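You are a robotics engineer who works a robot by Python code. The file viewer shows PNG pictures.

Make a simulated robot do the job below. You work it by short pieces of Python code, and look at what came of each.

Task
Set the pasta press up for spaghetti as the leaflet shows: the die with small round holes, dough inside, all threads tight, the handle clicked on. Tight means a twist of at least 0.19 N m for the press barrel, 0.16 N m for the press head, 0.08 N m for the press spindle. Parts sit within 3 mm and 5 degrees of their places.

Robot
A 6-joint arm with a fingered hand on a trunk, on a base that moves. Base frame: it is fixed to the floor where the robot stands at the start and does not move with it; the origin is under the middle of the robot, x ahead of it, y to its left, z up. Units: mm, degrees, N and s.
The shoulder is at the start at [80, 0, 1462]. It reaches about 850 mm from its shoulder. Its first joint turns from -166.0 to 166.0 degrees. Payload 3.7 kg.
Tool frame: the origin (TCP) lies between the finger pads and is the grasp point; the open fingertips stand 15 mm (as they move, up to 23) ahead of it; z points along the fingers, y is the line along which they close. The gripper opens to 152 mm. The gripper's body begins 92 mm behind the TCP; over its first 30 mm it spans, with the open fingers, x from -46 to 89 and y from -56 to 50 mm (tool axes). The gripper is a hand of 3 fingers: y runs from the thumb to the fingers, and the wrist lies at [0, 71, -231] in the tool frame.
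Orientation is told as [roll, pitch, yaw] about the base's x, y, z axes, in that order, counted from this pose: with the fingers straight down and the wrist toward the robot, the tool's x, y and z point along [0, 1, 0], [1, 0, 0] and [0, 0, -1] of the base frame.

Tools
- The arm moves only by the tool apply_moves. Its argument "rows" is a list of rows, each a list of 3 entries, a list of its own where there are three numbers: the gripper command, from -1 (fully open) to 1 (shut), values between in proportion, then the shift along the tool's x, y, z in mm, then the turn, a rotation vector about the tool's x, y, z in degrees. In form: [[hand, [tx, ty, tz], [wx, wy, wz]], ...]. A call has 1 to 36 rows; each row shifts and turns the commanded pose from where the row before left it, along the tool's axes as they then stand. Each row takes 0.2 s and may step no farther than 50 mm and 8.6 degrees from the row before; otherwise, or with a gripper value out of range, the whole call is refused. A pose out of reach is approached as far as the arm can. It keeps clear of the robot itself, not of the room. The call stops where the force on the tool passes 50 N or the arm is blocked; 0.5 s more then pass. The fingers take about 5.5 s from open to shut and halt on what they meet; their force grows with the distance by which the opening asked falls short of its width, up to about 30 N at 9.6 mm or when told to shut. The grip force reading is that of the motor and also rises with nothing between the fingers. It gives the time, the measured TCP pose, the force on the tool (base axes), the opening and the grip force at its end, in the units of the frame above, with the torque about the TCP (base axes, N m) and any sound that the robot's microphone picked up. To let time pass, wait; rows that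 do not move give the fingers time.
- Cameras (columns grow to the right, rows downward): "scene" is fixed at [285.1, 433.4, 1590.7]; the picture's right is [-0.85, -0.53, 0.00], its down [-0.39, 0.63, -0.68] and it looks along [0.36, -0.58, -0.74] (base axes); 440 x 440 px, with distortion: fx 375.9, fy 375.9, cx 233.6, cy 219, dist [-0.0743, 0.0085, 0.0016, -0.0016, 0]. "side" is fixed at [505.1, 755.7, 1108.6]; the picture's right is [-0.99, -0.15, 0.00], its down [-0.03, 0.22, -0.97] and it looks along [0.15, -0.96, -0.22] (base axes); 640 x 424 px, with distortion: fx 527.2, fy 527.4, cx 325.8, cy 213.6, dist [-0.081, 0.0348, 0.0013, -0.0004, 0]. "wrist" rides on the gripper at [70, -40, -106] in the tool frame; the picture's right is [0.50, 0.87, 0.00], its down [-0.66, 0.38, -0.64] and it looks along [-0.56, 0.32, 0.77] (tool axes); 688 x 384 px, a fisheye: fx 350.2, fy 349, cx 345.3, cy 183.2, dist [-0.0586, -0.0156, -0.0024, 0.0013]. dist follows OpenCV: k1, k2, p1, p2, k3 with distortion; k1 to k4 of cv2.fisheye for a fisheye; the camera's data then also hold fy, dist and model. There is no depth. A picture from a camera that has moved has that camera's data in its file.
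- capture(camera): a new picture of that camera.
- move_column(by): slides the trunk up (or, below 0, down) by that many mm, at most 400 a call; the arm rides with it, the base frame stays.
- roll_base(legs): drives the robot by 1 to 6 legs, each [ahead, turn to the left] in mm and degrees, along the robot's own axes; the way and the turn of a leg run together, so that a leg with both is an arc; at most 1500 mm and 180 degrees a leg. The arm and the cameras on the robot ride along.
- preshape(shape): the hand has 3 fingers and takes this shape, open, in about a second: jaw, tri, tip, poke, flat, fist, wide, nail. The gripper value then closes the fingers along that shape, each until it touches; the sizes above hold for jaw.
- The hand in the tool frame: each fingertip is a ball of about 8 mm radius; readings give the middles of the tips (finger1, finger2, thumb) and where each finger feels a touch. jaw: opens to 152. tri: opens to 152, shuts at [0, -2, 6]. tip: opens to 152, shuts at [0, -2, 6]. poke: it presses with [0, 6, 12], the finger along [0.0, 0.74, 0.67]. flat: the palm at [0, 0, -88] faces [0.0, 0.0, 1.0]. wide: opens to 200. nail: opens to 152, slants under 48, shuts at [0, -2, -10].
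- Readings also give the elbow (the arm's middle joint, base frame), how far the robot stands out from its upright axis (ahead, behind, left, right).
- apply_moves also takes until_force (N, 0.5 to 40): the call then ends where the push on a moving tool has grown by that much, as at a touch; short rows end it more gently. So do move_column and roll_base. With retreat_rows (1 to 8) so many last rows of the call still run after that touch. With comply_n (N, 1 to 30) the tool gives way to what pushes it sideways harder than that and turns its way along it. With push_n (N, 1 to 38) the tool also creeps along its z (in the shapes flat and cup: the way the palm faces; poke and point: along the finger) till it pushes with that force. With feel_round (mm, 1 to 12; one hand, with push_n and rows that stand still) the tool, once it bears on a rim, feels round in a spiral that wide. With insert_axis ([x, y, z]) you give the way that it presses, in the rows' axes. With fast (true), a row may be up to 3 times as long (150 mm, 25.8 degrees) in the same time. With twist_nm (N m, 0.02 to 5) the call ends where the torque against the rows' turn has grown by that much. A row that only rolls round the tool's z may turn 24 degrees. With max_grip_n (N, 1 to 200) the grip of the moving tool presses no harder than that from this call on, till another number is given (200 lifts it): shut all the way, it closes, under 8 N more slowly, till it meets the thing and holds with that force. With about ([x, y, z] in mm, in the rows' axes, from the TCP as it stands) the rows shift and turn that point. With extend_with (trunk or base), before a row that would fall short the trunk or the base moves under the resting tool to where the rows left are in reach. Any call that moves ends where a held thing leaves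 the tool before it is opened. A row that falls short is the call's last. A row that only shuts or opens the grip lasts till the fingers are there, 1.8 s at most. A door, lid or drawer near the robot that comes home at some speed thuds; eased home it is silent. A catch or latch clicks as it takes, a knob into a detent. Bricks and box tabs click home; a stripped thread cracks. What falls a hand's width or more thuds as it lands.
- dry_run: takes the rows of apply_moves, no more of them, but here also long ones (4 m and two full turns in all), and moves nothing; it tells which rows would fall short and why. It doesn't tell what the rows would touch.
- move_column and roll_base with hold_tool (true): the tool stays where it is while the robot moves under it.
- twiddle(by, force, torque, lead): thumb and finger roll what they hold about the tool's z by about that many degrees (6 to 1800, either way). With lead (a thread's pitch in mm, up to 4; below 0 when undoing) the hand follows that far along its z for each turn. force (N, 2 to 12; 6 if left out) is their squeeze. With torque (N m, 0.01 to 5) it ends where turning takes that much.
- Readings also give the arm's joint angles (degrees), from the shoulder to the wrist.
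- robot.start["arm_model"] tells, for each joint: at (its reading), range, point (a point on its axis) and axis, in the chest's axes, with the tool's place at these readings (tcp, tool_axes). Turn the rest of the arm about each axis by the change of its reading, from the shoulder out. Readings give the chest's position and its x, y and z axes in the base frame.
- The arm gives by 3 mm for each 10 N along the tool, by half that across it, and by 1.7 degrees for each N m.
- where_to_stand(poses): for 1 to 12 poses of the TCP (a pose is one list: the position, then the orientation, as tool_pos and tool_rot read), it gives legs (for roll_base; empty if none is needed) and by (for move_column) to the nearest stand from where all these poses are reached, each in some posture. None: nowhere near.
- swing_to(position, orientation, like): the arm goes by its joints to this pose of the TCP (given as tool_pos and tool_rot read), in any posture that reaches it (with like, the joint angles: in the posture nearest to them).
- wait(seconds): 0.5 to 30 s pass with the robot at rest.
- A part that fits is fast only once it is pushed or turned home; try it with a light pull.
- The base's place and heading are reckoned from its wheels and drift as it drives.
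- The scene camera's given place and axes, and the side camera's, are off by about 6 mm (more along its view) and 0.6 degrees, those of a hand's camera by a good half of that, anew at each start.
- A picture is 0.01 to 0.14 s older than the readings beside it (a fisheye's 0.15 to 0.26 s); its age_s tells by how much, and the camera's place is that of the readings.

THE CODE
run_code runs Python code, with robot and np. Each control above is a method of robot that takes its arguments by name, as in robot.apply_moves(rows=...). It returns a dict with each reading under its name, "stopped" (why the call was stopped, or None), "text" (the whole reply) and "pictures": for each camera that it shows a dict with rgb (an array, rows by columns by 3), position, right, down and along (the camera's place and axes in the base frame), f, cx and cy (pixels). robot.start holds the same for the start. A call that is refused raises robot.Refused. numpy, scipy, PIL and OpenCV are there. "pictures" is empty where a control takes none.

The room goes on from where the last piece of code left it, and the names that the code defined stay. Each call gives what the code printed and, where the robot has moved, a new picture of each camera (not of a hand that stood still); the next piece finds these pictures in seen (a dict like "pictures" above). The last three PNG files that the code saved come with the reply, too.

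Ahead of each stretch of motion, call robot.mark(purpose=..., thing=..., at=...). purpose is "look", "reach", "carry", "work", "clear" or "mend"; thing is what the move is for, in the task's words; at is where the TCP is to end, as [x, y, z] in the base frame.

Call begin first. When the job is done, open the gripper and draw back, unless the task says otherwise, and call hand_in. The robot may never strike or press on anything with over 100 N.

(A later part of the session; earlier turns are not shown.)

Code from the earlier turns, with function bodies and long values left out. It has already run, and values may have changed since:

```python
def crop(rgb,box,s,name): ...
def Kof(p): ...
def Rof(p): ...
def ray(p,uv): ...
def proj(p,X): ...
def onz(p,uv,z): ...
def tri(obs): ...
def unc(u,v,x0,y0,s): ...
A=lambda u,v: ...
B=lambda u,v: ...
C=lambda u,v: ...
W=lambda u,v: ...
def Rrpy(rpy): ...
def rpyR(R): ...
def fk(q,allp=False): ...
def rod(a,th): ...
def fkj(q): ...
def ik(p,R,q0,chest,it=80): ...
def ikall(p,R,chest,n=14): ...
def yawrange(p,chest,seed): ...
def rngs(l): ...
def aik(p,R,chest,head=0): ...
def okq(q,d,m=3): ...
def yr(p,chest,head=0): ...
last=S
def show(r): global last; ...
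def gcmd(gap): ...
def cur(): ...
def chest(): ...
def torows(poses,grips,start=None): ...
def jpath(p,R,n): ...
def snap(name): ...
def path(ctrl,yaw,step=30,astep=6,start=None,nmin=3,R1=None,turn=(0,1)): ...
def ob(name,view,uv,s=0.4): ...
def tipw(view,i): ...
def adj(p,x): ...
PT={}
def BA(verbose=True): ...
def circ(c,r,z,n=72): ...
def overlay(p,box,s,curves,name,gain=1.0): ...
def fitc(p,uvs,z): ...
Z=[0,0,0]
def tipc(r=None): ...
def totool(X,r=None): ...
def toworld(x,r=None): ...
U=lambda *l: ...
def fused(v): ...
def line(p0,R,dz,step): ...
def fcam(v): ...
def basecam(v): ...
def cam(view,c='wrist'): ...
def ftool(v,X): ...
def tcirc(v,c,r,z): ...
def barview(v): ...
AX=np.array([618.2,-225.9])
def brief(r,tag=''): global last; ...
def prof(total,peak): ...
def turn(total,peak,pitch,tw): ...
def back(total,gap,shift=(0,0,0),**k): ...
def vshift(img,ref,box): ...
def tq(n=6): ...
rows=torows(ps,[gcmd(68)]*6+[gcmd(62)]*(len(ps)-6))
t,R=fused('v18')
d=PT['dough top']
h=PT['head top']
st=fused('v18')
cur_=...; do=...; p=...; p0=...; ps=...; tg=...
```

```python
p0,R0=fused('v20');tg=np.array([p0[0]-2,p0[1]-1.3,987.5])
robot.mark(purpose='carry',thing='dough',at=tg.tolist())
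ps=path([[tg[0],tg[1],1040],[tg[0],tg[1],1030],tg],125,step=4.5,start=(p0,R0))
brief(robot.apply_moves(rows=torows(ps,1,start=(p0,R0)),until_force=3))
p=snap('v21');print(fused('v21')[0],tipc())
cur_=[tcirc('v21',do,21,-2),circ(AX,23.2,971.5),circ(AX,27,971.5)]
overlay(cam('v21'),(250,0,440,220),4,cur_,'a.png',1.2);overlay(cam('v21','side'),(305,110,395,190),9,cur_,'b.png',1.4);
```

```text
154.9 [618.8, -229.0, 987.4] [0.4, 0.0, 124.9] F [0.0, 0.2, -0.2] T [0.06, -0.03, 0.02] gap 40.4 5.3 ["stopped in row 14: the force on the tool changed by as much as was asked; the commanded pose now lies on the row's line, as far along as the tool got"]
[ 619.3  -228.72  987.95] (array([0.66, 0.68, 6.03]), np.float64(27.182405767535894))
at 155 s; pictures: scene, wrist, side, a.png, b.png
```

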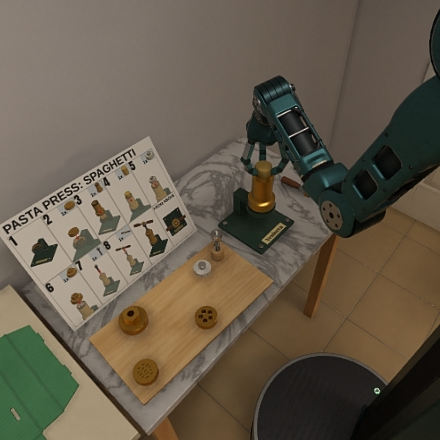

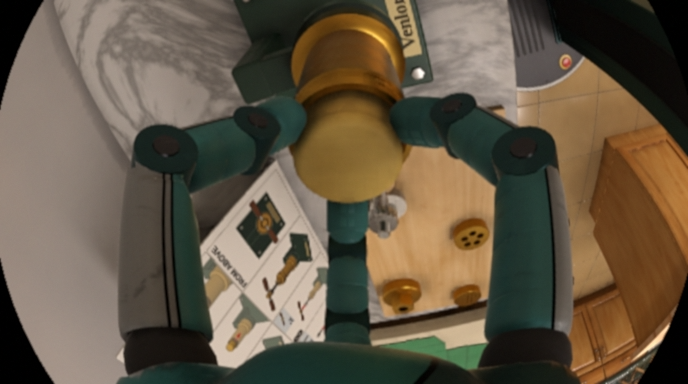

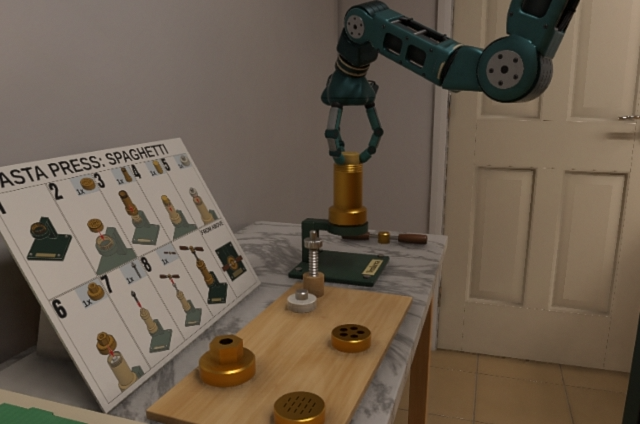

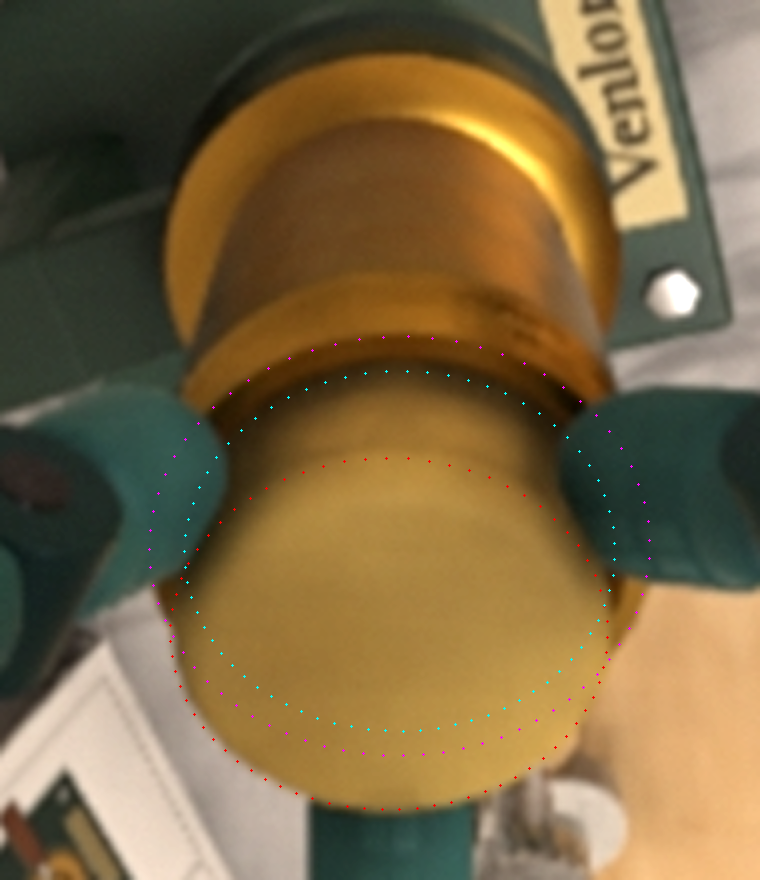

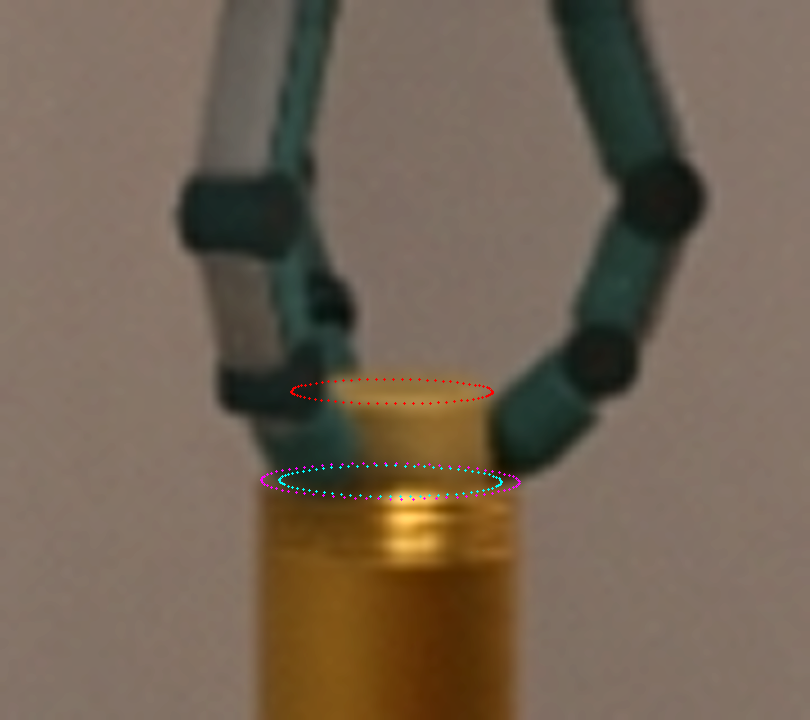

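```python
p0,R0=fused('v21')
robot.mark(purpose='clear',thing='dough',at=p0.tolist())
brief(robot.apply_moves(rows=[[gcmd(50),Z,Z]]))
tg=np.array([664,-5.2,832.])
ps=path([p0+[0,10,35],[664,-5.2,1000],tg],135,step=24,start=(p0,R0))
print(np.array([p for p,_ in ps]))
rows=torows(ps,[gcmd(50)]*3+[gcmd(34)]*(len(ps)-3),start=(p0,R0))
s_=robot.capture(camera='side')['pictures']['side']['rgb']
crop(s_,(305,110,395,190),6,'c.png')
robot.mark(purpose='reach',thing='piston',at=tg.tolist())
brief(robot.apply_moves(rows=rows))
p=snap('v22');t,R=fused('v22');print(t,rpyR(R))
d=PT['piston top']
cur_=[circ(d,8,d[2]),circ(d,22,d[2]-13),circ(d,22,771.5)]
overlay(cam('v22'),(250,20,450,220),5,cur_,'a.png');overlay(cam('v20','side'),(270,270,340,330),14,cur_,'b.png',1.2);
```

```text
156.2 [618.5, -228.9, 987.4] [0.4, 0.0, 124.9] F [-1.0, -0.4, -0.9] T [0.03, -0.03, -0.01] gap 49.8 0.1 []
[[ 619.78 -223.75  997.15]
 [ 621.75 -211.49 1006.03]
 [ 625.15 -193.16 1011.6 ]
 [ 629.56 -170.77 1014.04]
 [ 634.68 -145.58 1014.03]
 [ 640.3  -118.44 1012.13]
 [ 646.17  -90.35 1007.23]
 [ 651.73  -63.81  995.02]
 [ 656.3   -42.    975.32]
 [ 659.54  -26.52  950.9 ]
 [ 661.61  -16.6   925.07]
 [ 662.85  -10.68  900.09]
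 [ 663.53   -7.44  877.37]
 [ 663.86   -5.89  857.92]
 [ 663.98   -5.31  842.56]
 [ 664.     -5.2   832.  ]]
 159.9 [663.7, -5.2, 831.8] [0.0, -0.3, 134.4] F [1.1, -0.5, -0.7] T [0.01, -0.01, 0.02] gap 33.3 0.0 []
[664.16  -4.17 832.5 ] [ -0.1   -0.26 134.47]
at 160 s; pictures: scene, wrist, side, c.png, a.png, b.png
```

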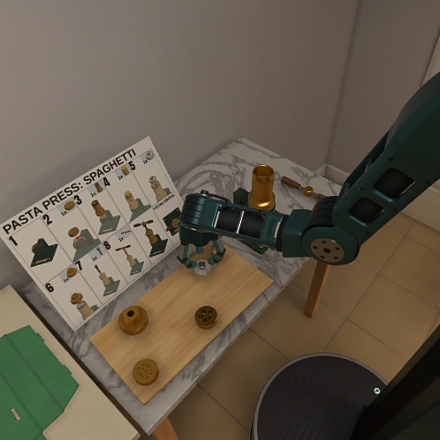

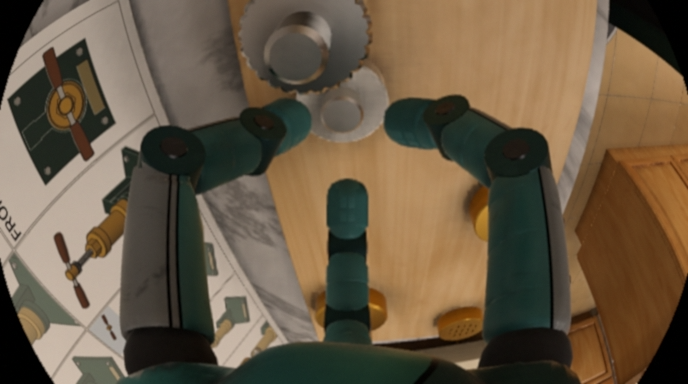

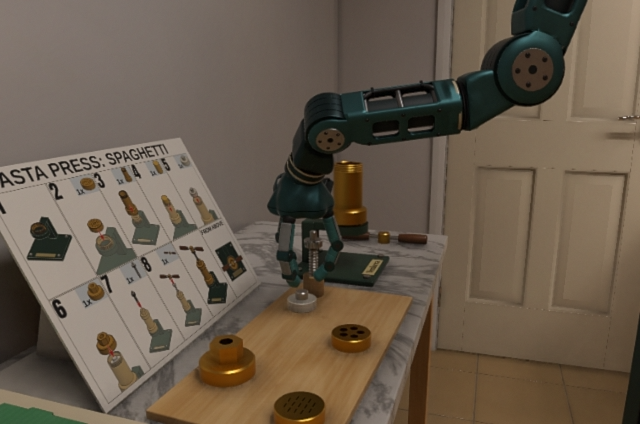

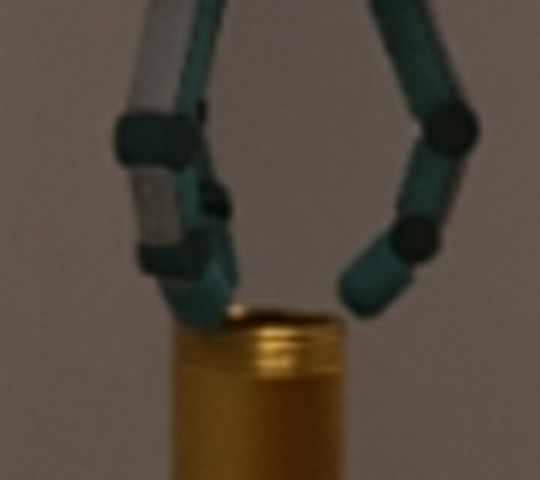

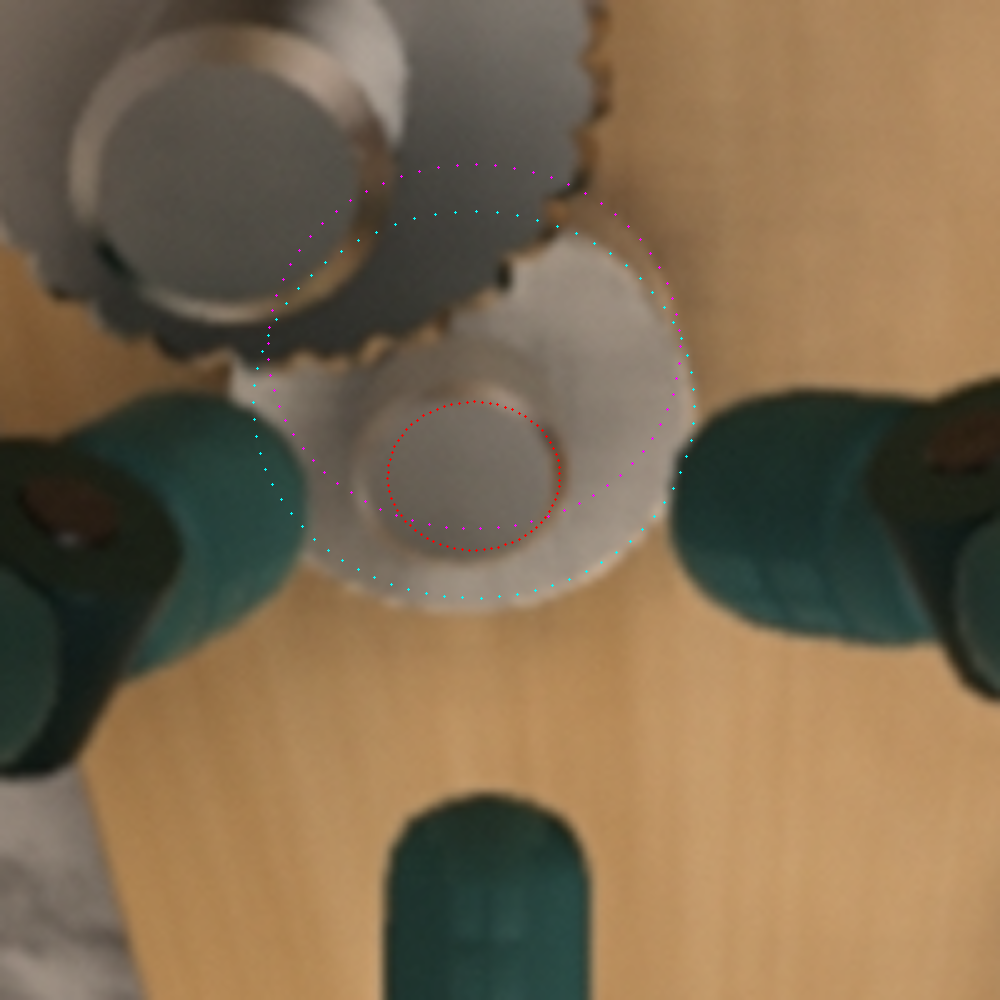

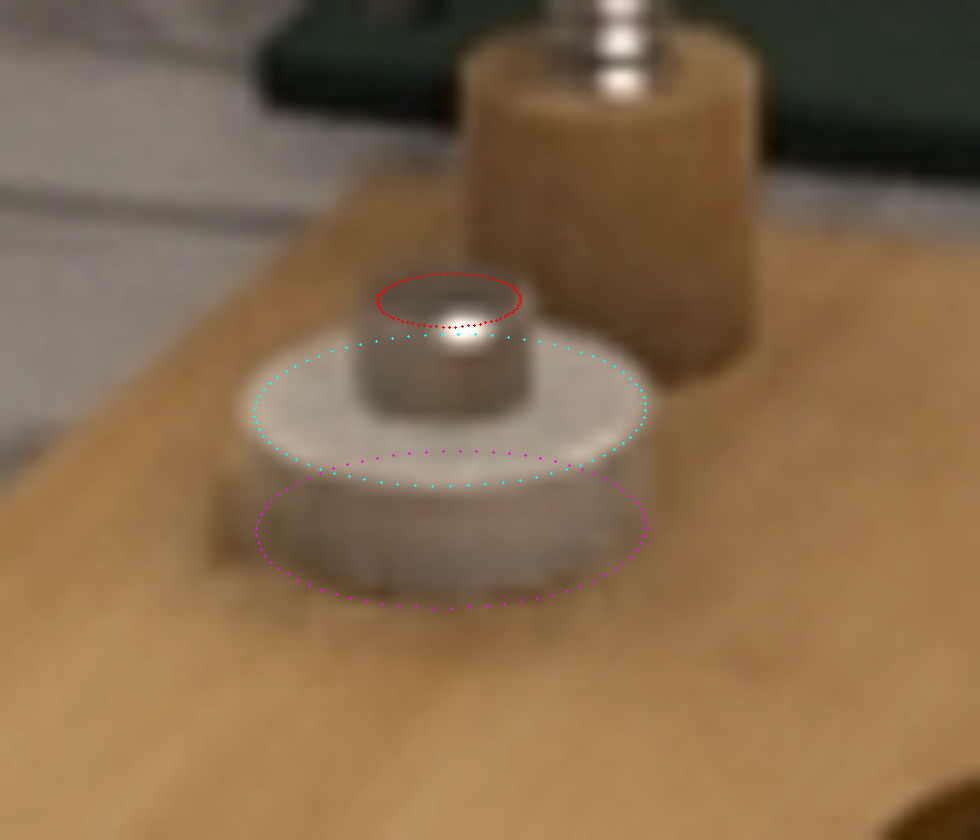

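```python
st=fused('v22');tg=np.array([665.0,-5.5,801.5])
robot.mark(purpose='reach',thing='piston',at=tg.tolist())
brief(robot.apply_moves(rows=torows(path([tg+[0,0,15],tg],135,step=6,start=st),gcmd(34),start=st),until_force=3))
p=snap('v23');t,R=fused('v23');print(t,rpyR(R))
d=[665,-5.5,799]
cur_=[circ(d,10,d[2]-1),circ(d,23,d[2]-12.5),circ(d,23,772.5)]
overlay(cam('v23'),(250,20,450,220),5,cur_,'a.png');overlay(cam('v23','side'),(260,200,370,330),8,cur_,'b.png',1.2);
```

```text
161.8 [665.8, -5.5, 801.9] [0.0, 0.3, 135.4] F [-0.6, -0.2, 2.7] T [0.04, 0.01, 0.02] gap 33.5 0.0 []
[665.46  -4.49 802.08] [  0.01   0.31 135.42]
at 162 s; pictures: scene, wrist, side, a.png, b.png
```

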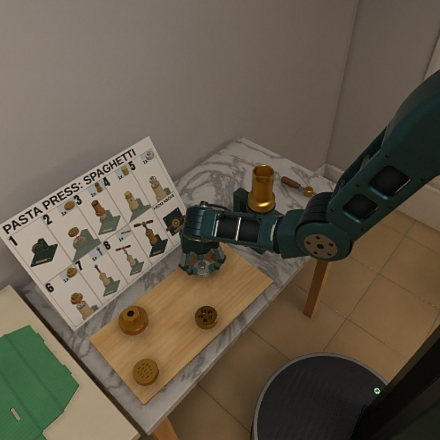

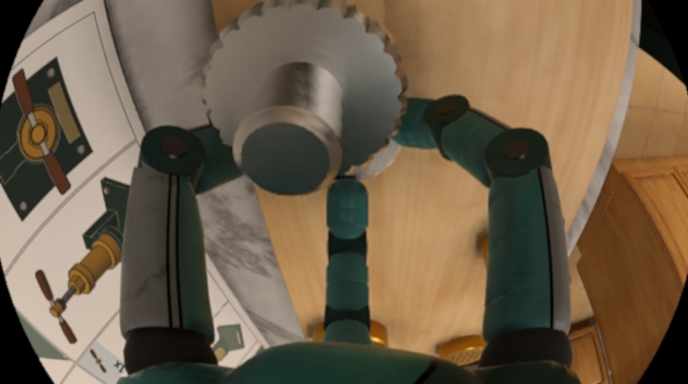

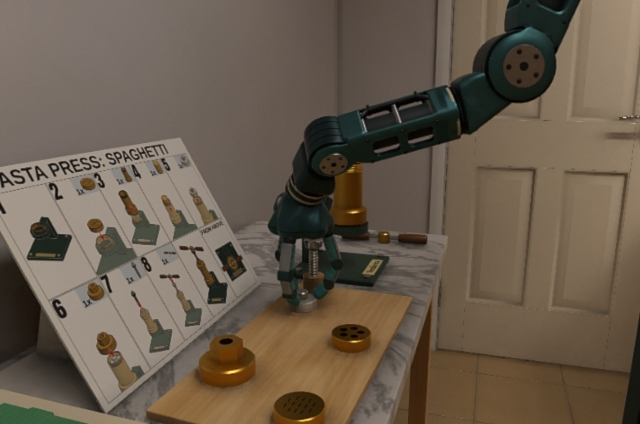

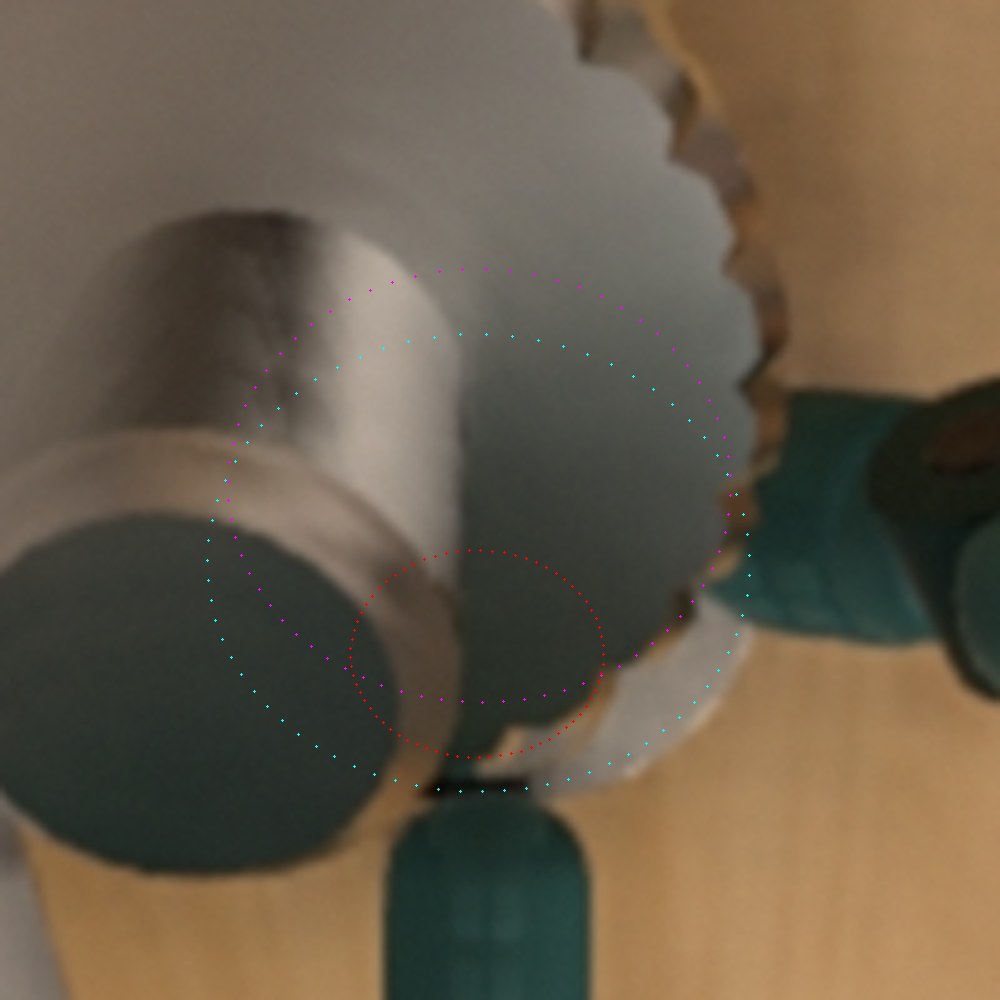

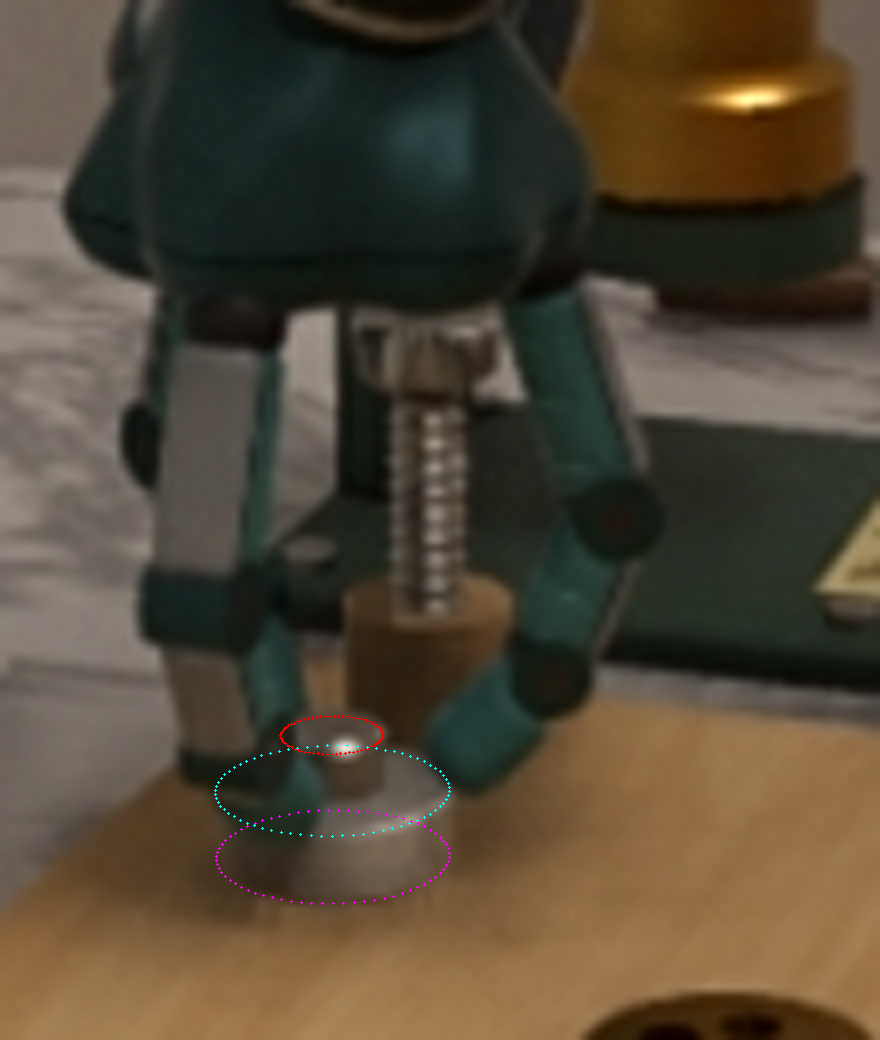

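```python
print(last.get('touch'),last['fingertips'])
show(robot.apply_moves(rows=[[gcmd(30),[0,0,-0.7],Z],[1,Z,Z]],max_grip_n=8))
print(tipc())
p=snap('v24');t,R=fused('v24');print(t,rpyR(R))
overlay(cam('v24','side'),(260,260,350,330),10,cur_,'b.png',1.2);
```

```text
[[19.4, 10.8, 13.2], [-18.3, 10.9, 13.2], None] [[22.4, 12.7, 5.7], [-22.0, 12.7, 5.9], [-0.3, -24.1, 5.8]]
clock=162.8 tool_pos=[665.2, -5.3, 802.6] tool_rot=[0.1, 0.3, 135.3] ft_force=[-0.6, -1.2, -0.2] ft_torque=[0.04, 0.02, 0.0] finger_gap=26.4 finger_force=7.2
    fingertips: [[13.9, 7.5, 3.5], [-14.0, 7.8, 3.8], [0.2, -17.3, 4.7]]
    touch: [[8.5, 5.0, 4.0], [-9.7, 3.9, 3.5], [-1.5, -11.1, 3.9]]
    joint angles: [-6.9, 13.6, 0.0, 60.7, -39.1, -53.8, -110.5]
    joints allow a turn about the tool's z of: [60.0, -40.0]
    chest position: [179.9, 1.9, 1461.0]
(array([-0.14, -0.93,  4.  ]), np.float64(16.376700132096836))
[664.72  -5.36 802.97] [  0.04   0.31 135.38]
at 163 s; pictures: scene, wrist, side, b.png
```

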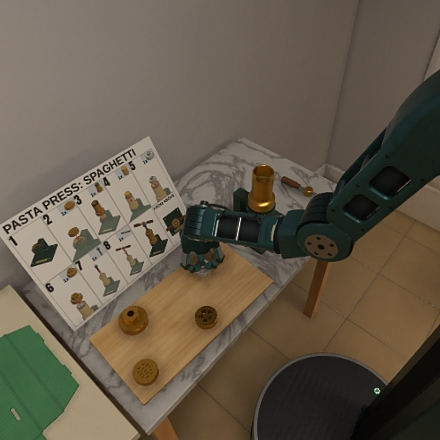

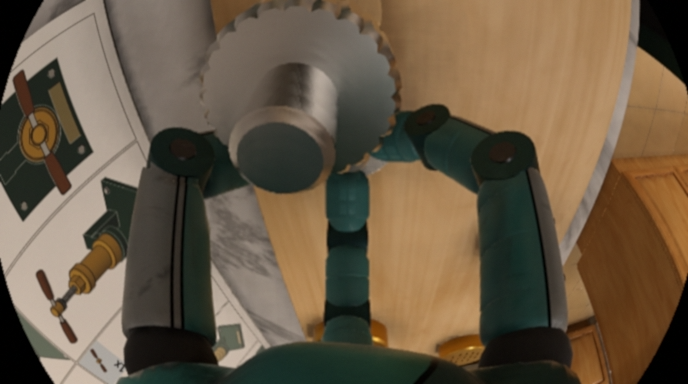

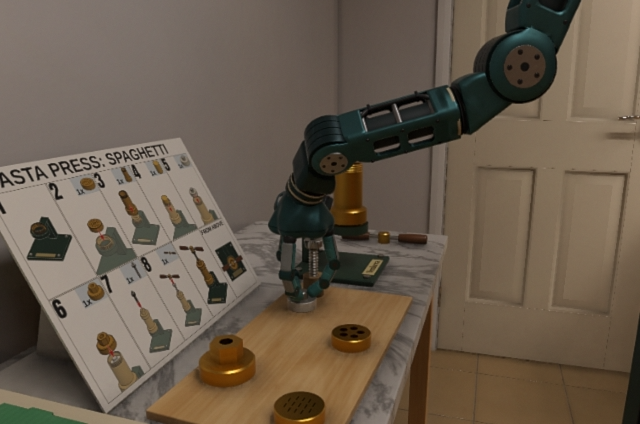

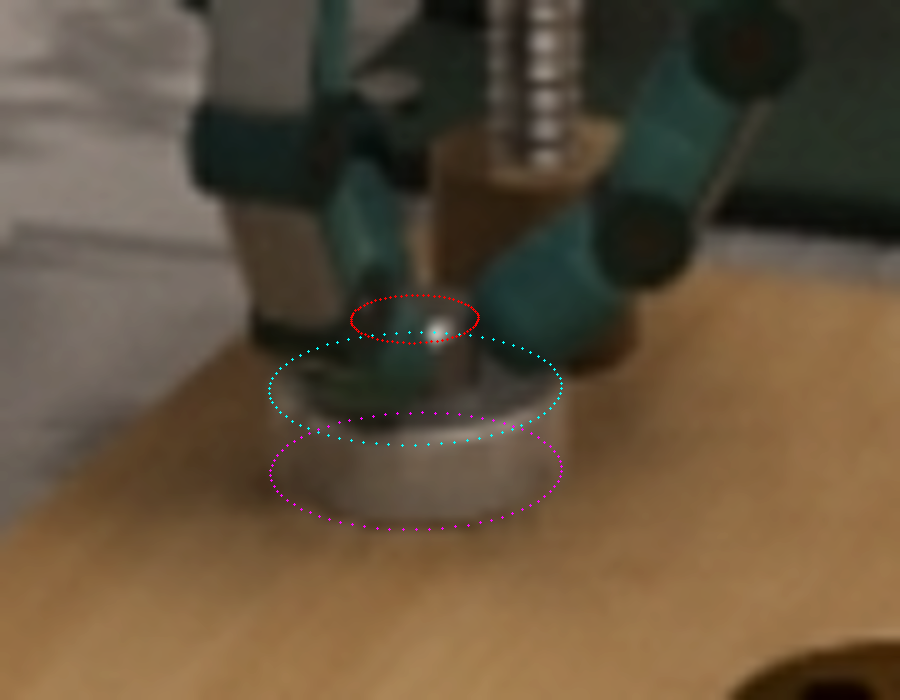

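```python
p0,R0=fused('v24');po=np.array([-0.4,-0.8,0]);off=Rrpy([0,0,125])@po
tg=np.r_[AX,1018]-off
ps=path([p0+[0,0,200],[640,-120,1040],tg+[0,0,22],tg],125,step=20,start=(p0,R0))
print(np.array([p for p,_ in ps]))
robot.mark(purpose='carry',thing='piston',at=tg.tolist())
show(robot.apply_moves(rows=torows(ps,1,start=(p0,R0))))
p=snap('v25');print(fused('v25')[0],tipc())
cur_=[tcirc('v25',po,10,2),tcirc('v25',po,23,14),tcirc('v25',po,23,28),circ(AX,23.2,971.5),circ(AX,27,971.5)]
overlay(cam('v25'),(260,20,440,190),6,cur_,'a.png',1.2);overlay(cam('v25','side'),(305,110,395,190),10,cur_,'b.png',1.4);overlay(cam('v25','scene'),(225,120,305,200),11,cur_,'c.png',1.4);
```

```text
[[ 664.71   -5.38  811.66]
 [ 664.69   -5.52  823.67]
 [ 664.61   -5.85  838.64]
 [ 664.47   -6.52  856.23]
 [ 664.22   -7.67  876.06]
 [ 663.82   -9.54  897.77]
 [ 663.2   -12.41  920.94]
 [ 662.27  -16.73  945.13]
 [ 660.87  -23.22  969.69]
 [ 658.72  -33.18  993.55]
 [ 655.3   -49.05 1013.86]
 [ 650.34  -72.03 1024.39]
 [ 645.16  -96.11 1030.8 ]
 [ 640.08 -119.7  1035.51]
 [ 635.22 -142.35 1038.5 ]
 [ 630.66 -163.61 1039.86]
 [ 626.5  -183.04 1039.77]
 [ 622.84 -200.14 1037.93]
 [ 619.84 -214.14 1033.67]
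 [ 617.91 -223.17 1026.24]
 [ 617.41 -225.47 1018.  ]]
clock=167.4 tool_pos=[617.6, -225.2, 1017.2] tool_rot=[0.0, 0.0, 124.9] ft_force=[-0.4, 0.3, -0.6] ft_torque=[0.03, -0.04, 0.02] finger_gap=26.5 finger_force=7.8
    fingertips: [[12.7, 8.4, 3.8], [-14.0, 7.8, 3.8], [0.2, -17.3, 4.7]]
    touch: [[8.3, 4.5, 3.9], [-9.0, 3.6, 4.5], [-1.4, -11.1, 3.7]]
    joint angles: [28.1, 14.5, 0.0, 107.5, -17.2, -85.4, -157.3]
    joints allow a turn about the tool's z of: [60.0, -10.0]
    chest position: [180.3, 1.8, 1461.0]
[ 618.01 -225.13 1017.74] (array([-0.44, -1.1 ,  4.1 ]), np.float64(16.215548857428388))
at 167 s; pictures: scene, wrist, side, a.png, b.png, c.png
```

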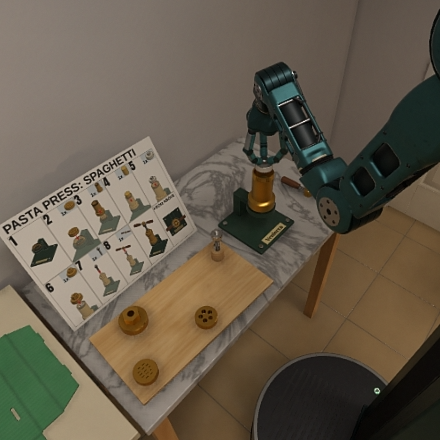

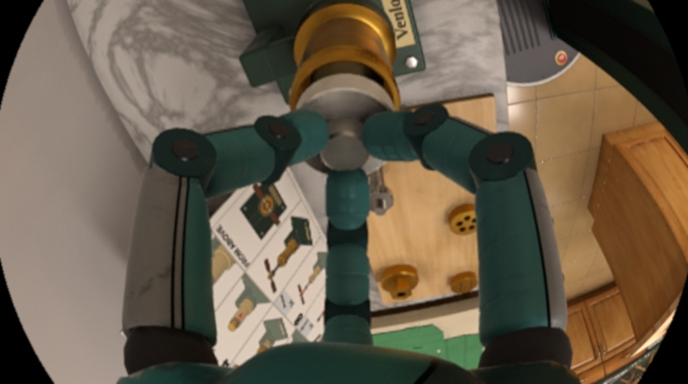

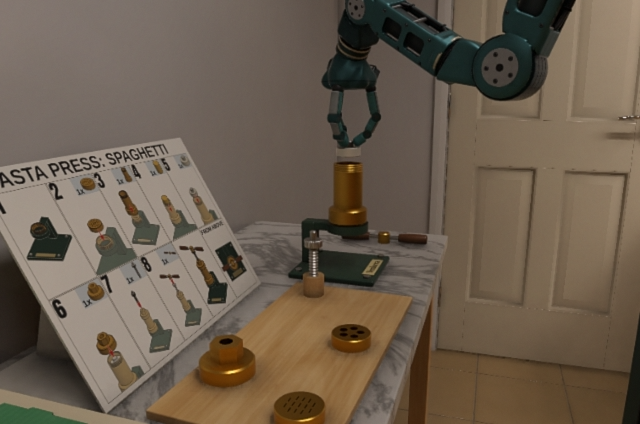

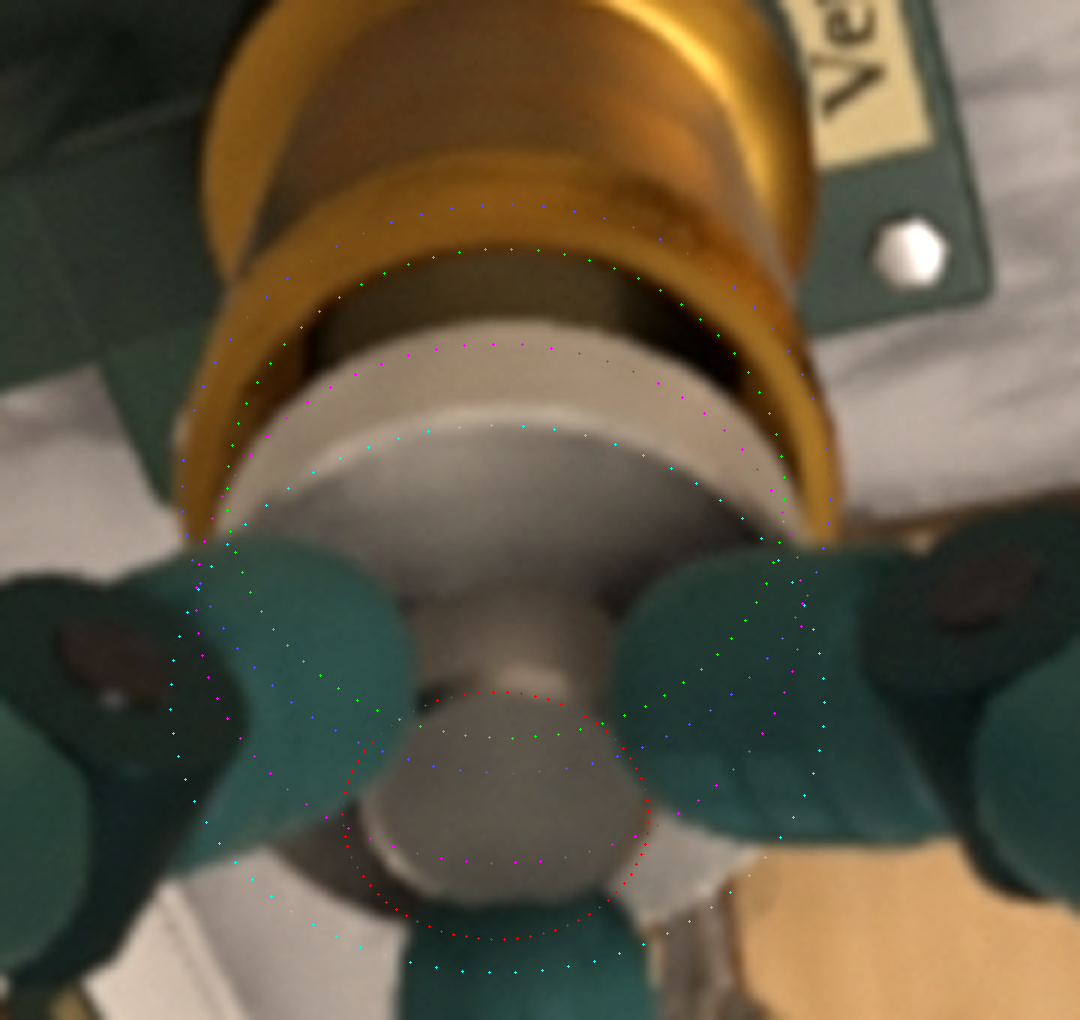

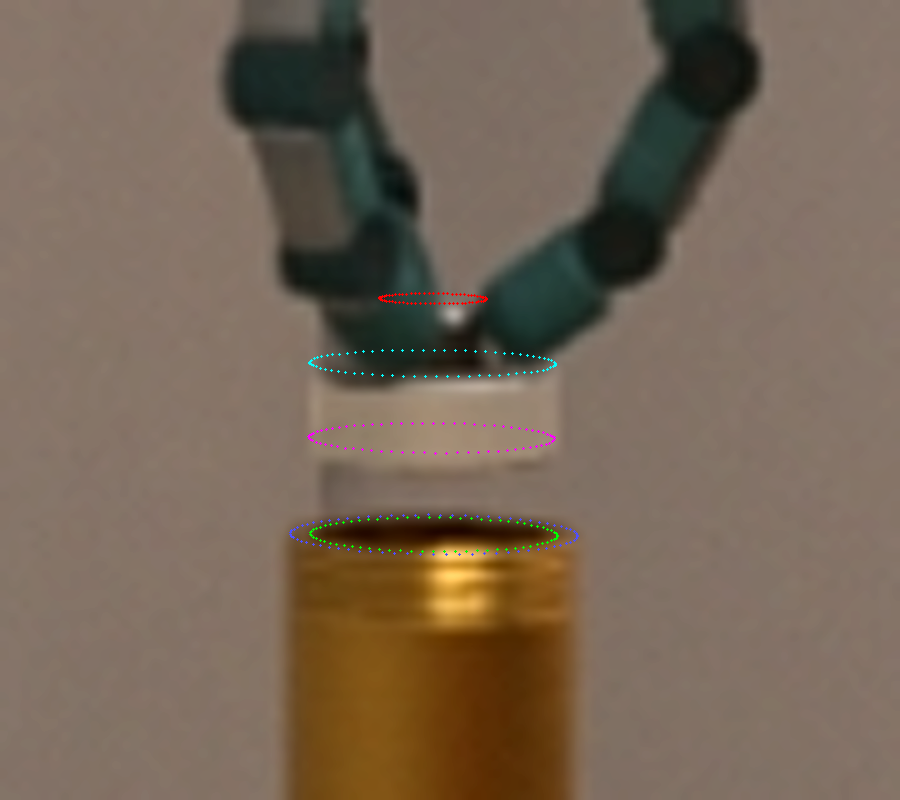

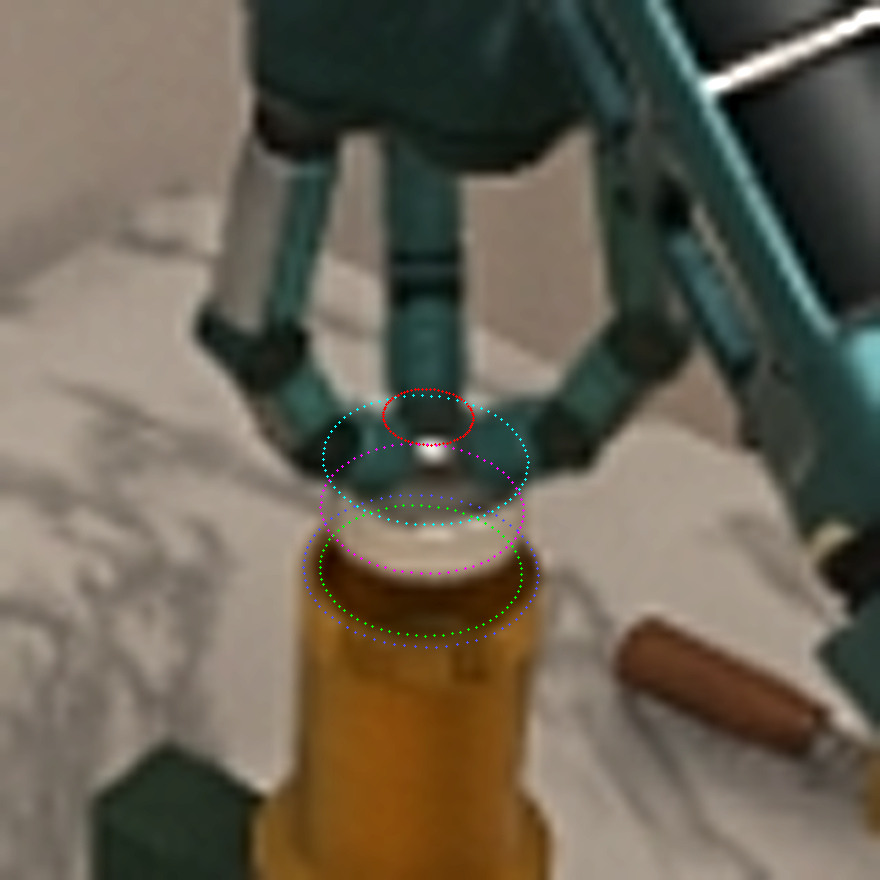

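```python
p0,R0=fused('v25');tg=p0+[0.4,0.9,-12]
robot.mark(purpose='carry',thing='piston',at=[tg[0],tg[1],985])
ps=path([tg],125,step=4,start=(p0,R0));ps+=line(tg,ps[-1][1],-22,2)
show(robot.apply_moves(rows=torows(ps,1,start=(p0,R0)),until_force=3))
p=snap('v26');print(fused('v26')[0],tipc())
def pview(v):
    cur_=[tcirc(v,po,10,4),tcirc(v,po,23,16),tcirc(v,po,23,30),circ(AX,23.2,971.5),circ(AX,27,971.5)]
    overlay(cam(v),(260,20,440,190),6,cur_,'a.png',1.2);overlay(cam(v,'side'),(305,110,395,190),10,cur_,'b.png',1.4)
pview('v26')
```

```text
clock=170.9 tool_pos=[617.8, -225.6, 983.7] tool_rot=[0.0, 0.0, 124.9] ft_force=[0.5, -0.7, -1.2] ft_torque=[-0.02, 0.02, -0.02] finger_gap=26.3 finger_force=7.6
    fingertips: [[12.7, 8.1, 4.0], [-14.5, 8.5, 2.9], [1.3, -16.6, 4.2]]
    touch: [[7.8, 6.0, 4.2], [-8.5, 4.1, 4.6], [-1.1, -11.4, 4.6]]
    joint angles: [27.9, 12.5, 0.0, 102.7, -17.6, -78.9, -155.1]
    joints allow a turn about the tool's z of: [70.0, -10.0]
    chest position: [180.1, 1.7, 1461.0]
[ 617.76 -224.85  984.16] (array([-1.03, -0.54,  3.7 ]), np.float64(16.224366575526098))
at 171 s; pictures: scene, wrist, side, a.png, b.png
```

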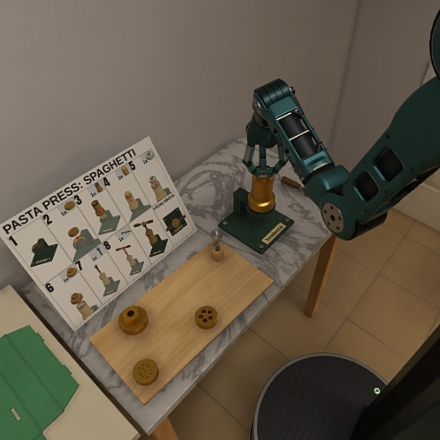

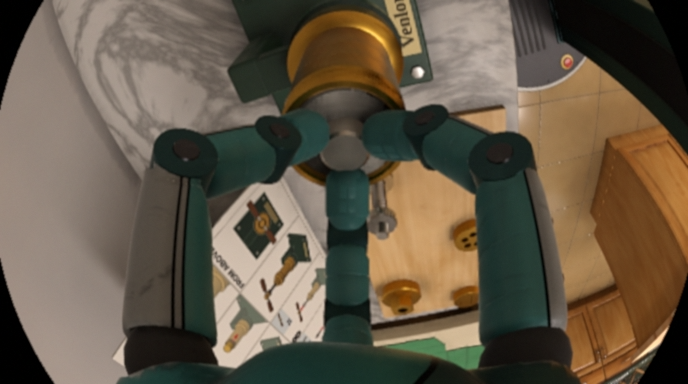

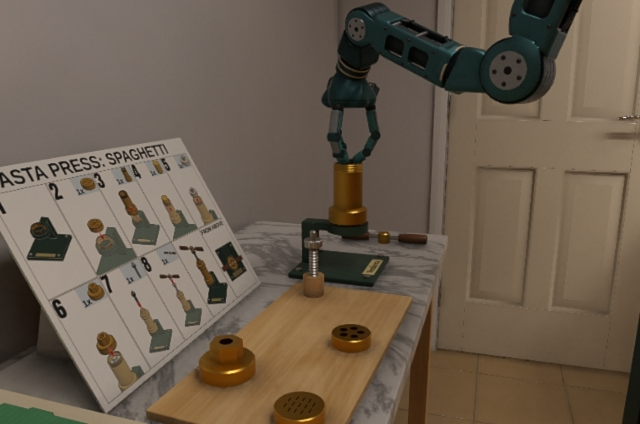

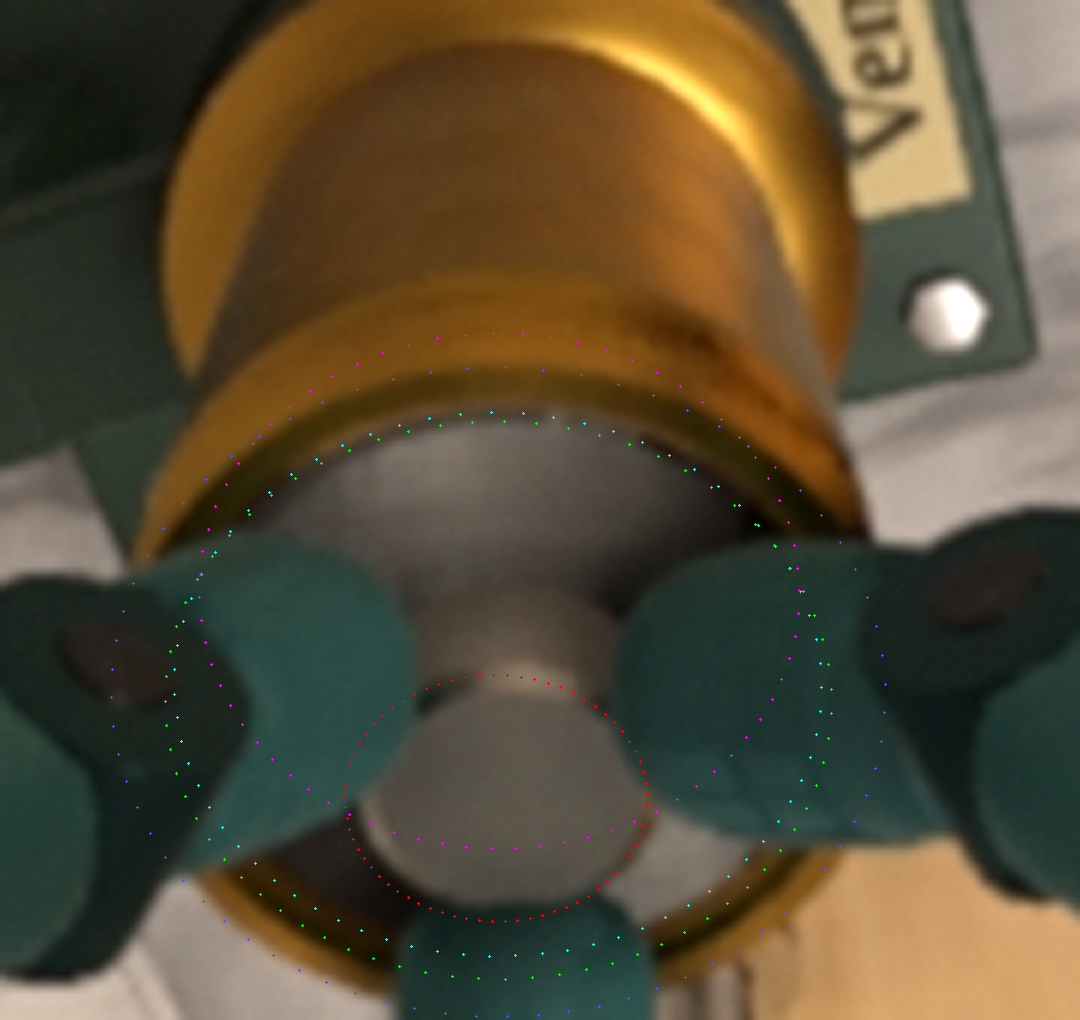

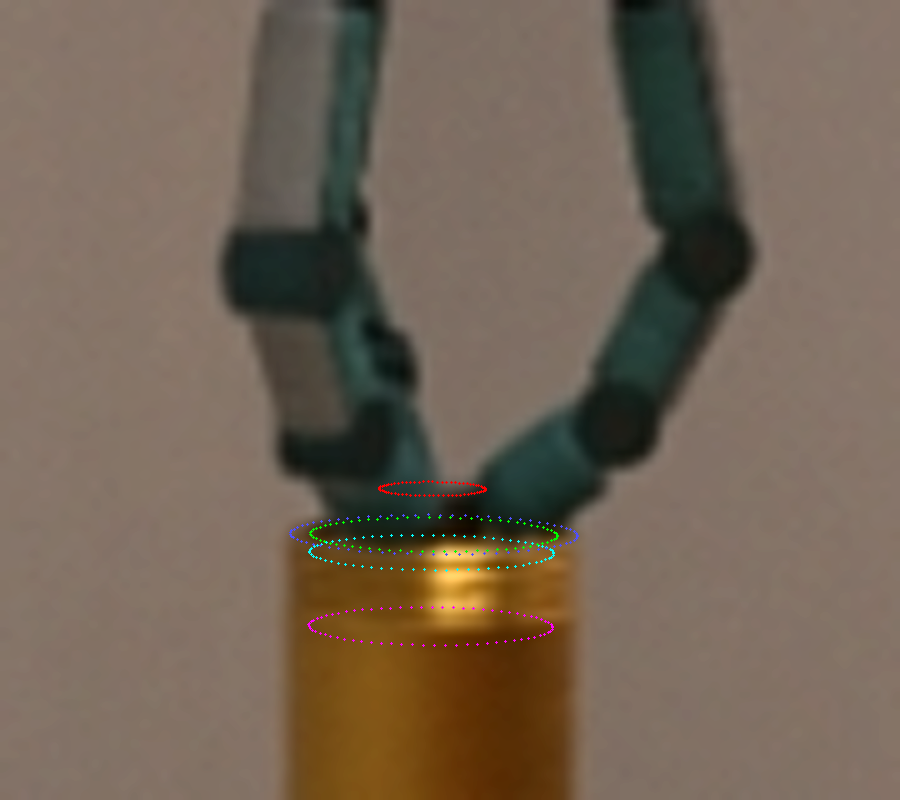

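```python
p0,R0=fused('v26')
robot.mark(purpose='clear',thing='piston',at=(p0+[0,0,22]).tolist())
show(robot.apply_moves(rows=[[gcmd(36),[0,0,-1.5],Z],[gcmd(36),[0,0,-1],Z],[gcmd(40),[0,0,-1],Z],[gcmd(50),[0,0,-3],Z],[gcmd(50),[0,0,-8],Z],[gcmd(50),[0,0,-8],Z]]))
p=snap('v27');print(fused('v27')[0])
cur_=[circ(AX,9,968),circ(AX,23,956),circ(AX,23.2,971.5),circ(AX,27,971.5)]
overlay(cam('v27'),(260,20,440,190),6,cur_,'a.png',1.6);
for y in [125,130,135,140,150]: print(y,aik([715,203.6,900],Rrpy([0,0,y]),chest()),aik([715,203.6,870],Rrpy([0,0,y]),chest()))
```

```text
clock=172.5 tool_pos=[616.3, -226.1, 1005.4] tool_rot=[0.0, 0.0, 124.9] ft_force=[-1.2, 0.3, 0.0] ft_torque=[0.05, 0.02, -0.02] finger_gap=49.1 finger_force=0.0
    fingertips: [[28.0, 15.9, 6.2], [-27.8, 15.9, 7.1], [0.1, -33.3, 6.6]]
    joint angles: [28.0, 13.8, 0.0, 105.9, -17.3, -83.1, -156.5]
    joints allow a turn about the tool's z of: [70.0, -10.0]
    chest position: [180.0, 1.7, 1461.0]
[ 616.9  -225.7  1005.59]
125 (array([-32.07,  38.24,   0.  ,  40.77, -40.72, -79.72, -85.1 ]), np.float64(590.2527755189559)) (None, np.float64(607.564615993913))
130 (array([-32.  ,  36.24,   0.  ,  44.63, -40.62, -77.88, -90.2 ]), np.float64(585.1754698427172)) (array([-32.  ,  41.3 ,   0.  ,  27.49, -43.03, -68.85, -81.79]), np.float64(602.6331837076721))
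135 (array([-31.86,  34.44,   0.  ,  48.03, -40.21, -75.8 , -95.24]), np.float64(580.1821612580536)) (array([-31.86,  38.24,   0.  ,  33.74, -42.49, -67.91, -87.94]), np.float64(597.7857173285977))
140 (array([ -31.66,   32.81,    0.  ,   51.05,  -39.5 ,  -73.55, -100.27]), np.float64(575.3135269108512)) (array([-31.66,  35.89,   0.  ,  38.37, -41.79, -66.26, -93.62]), np.float64(593.0616138704331))
150 (array([ -31.05,   29.96,    0.  ,   56.2 ,  -37.1 ,  -68.78, -110.54]), np.float64(566.1127604285737)) (array([ -31.05,   32.2 ,    0.  ,   45.37,  -39.54,  -62.04, -104.68]), np.float64(584.1404635188866))
at 172 s; pictures: scene, wrist, side, a.png
```

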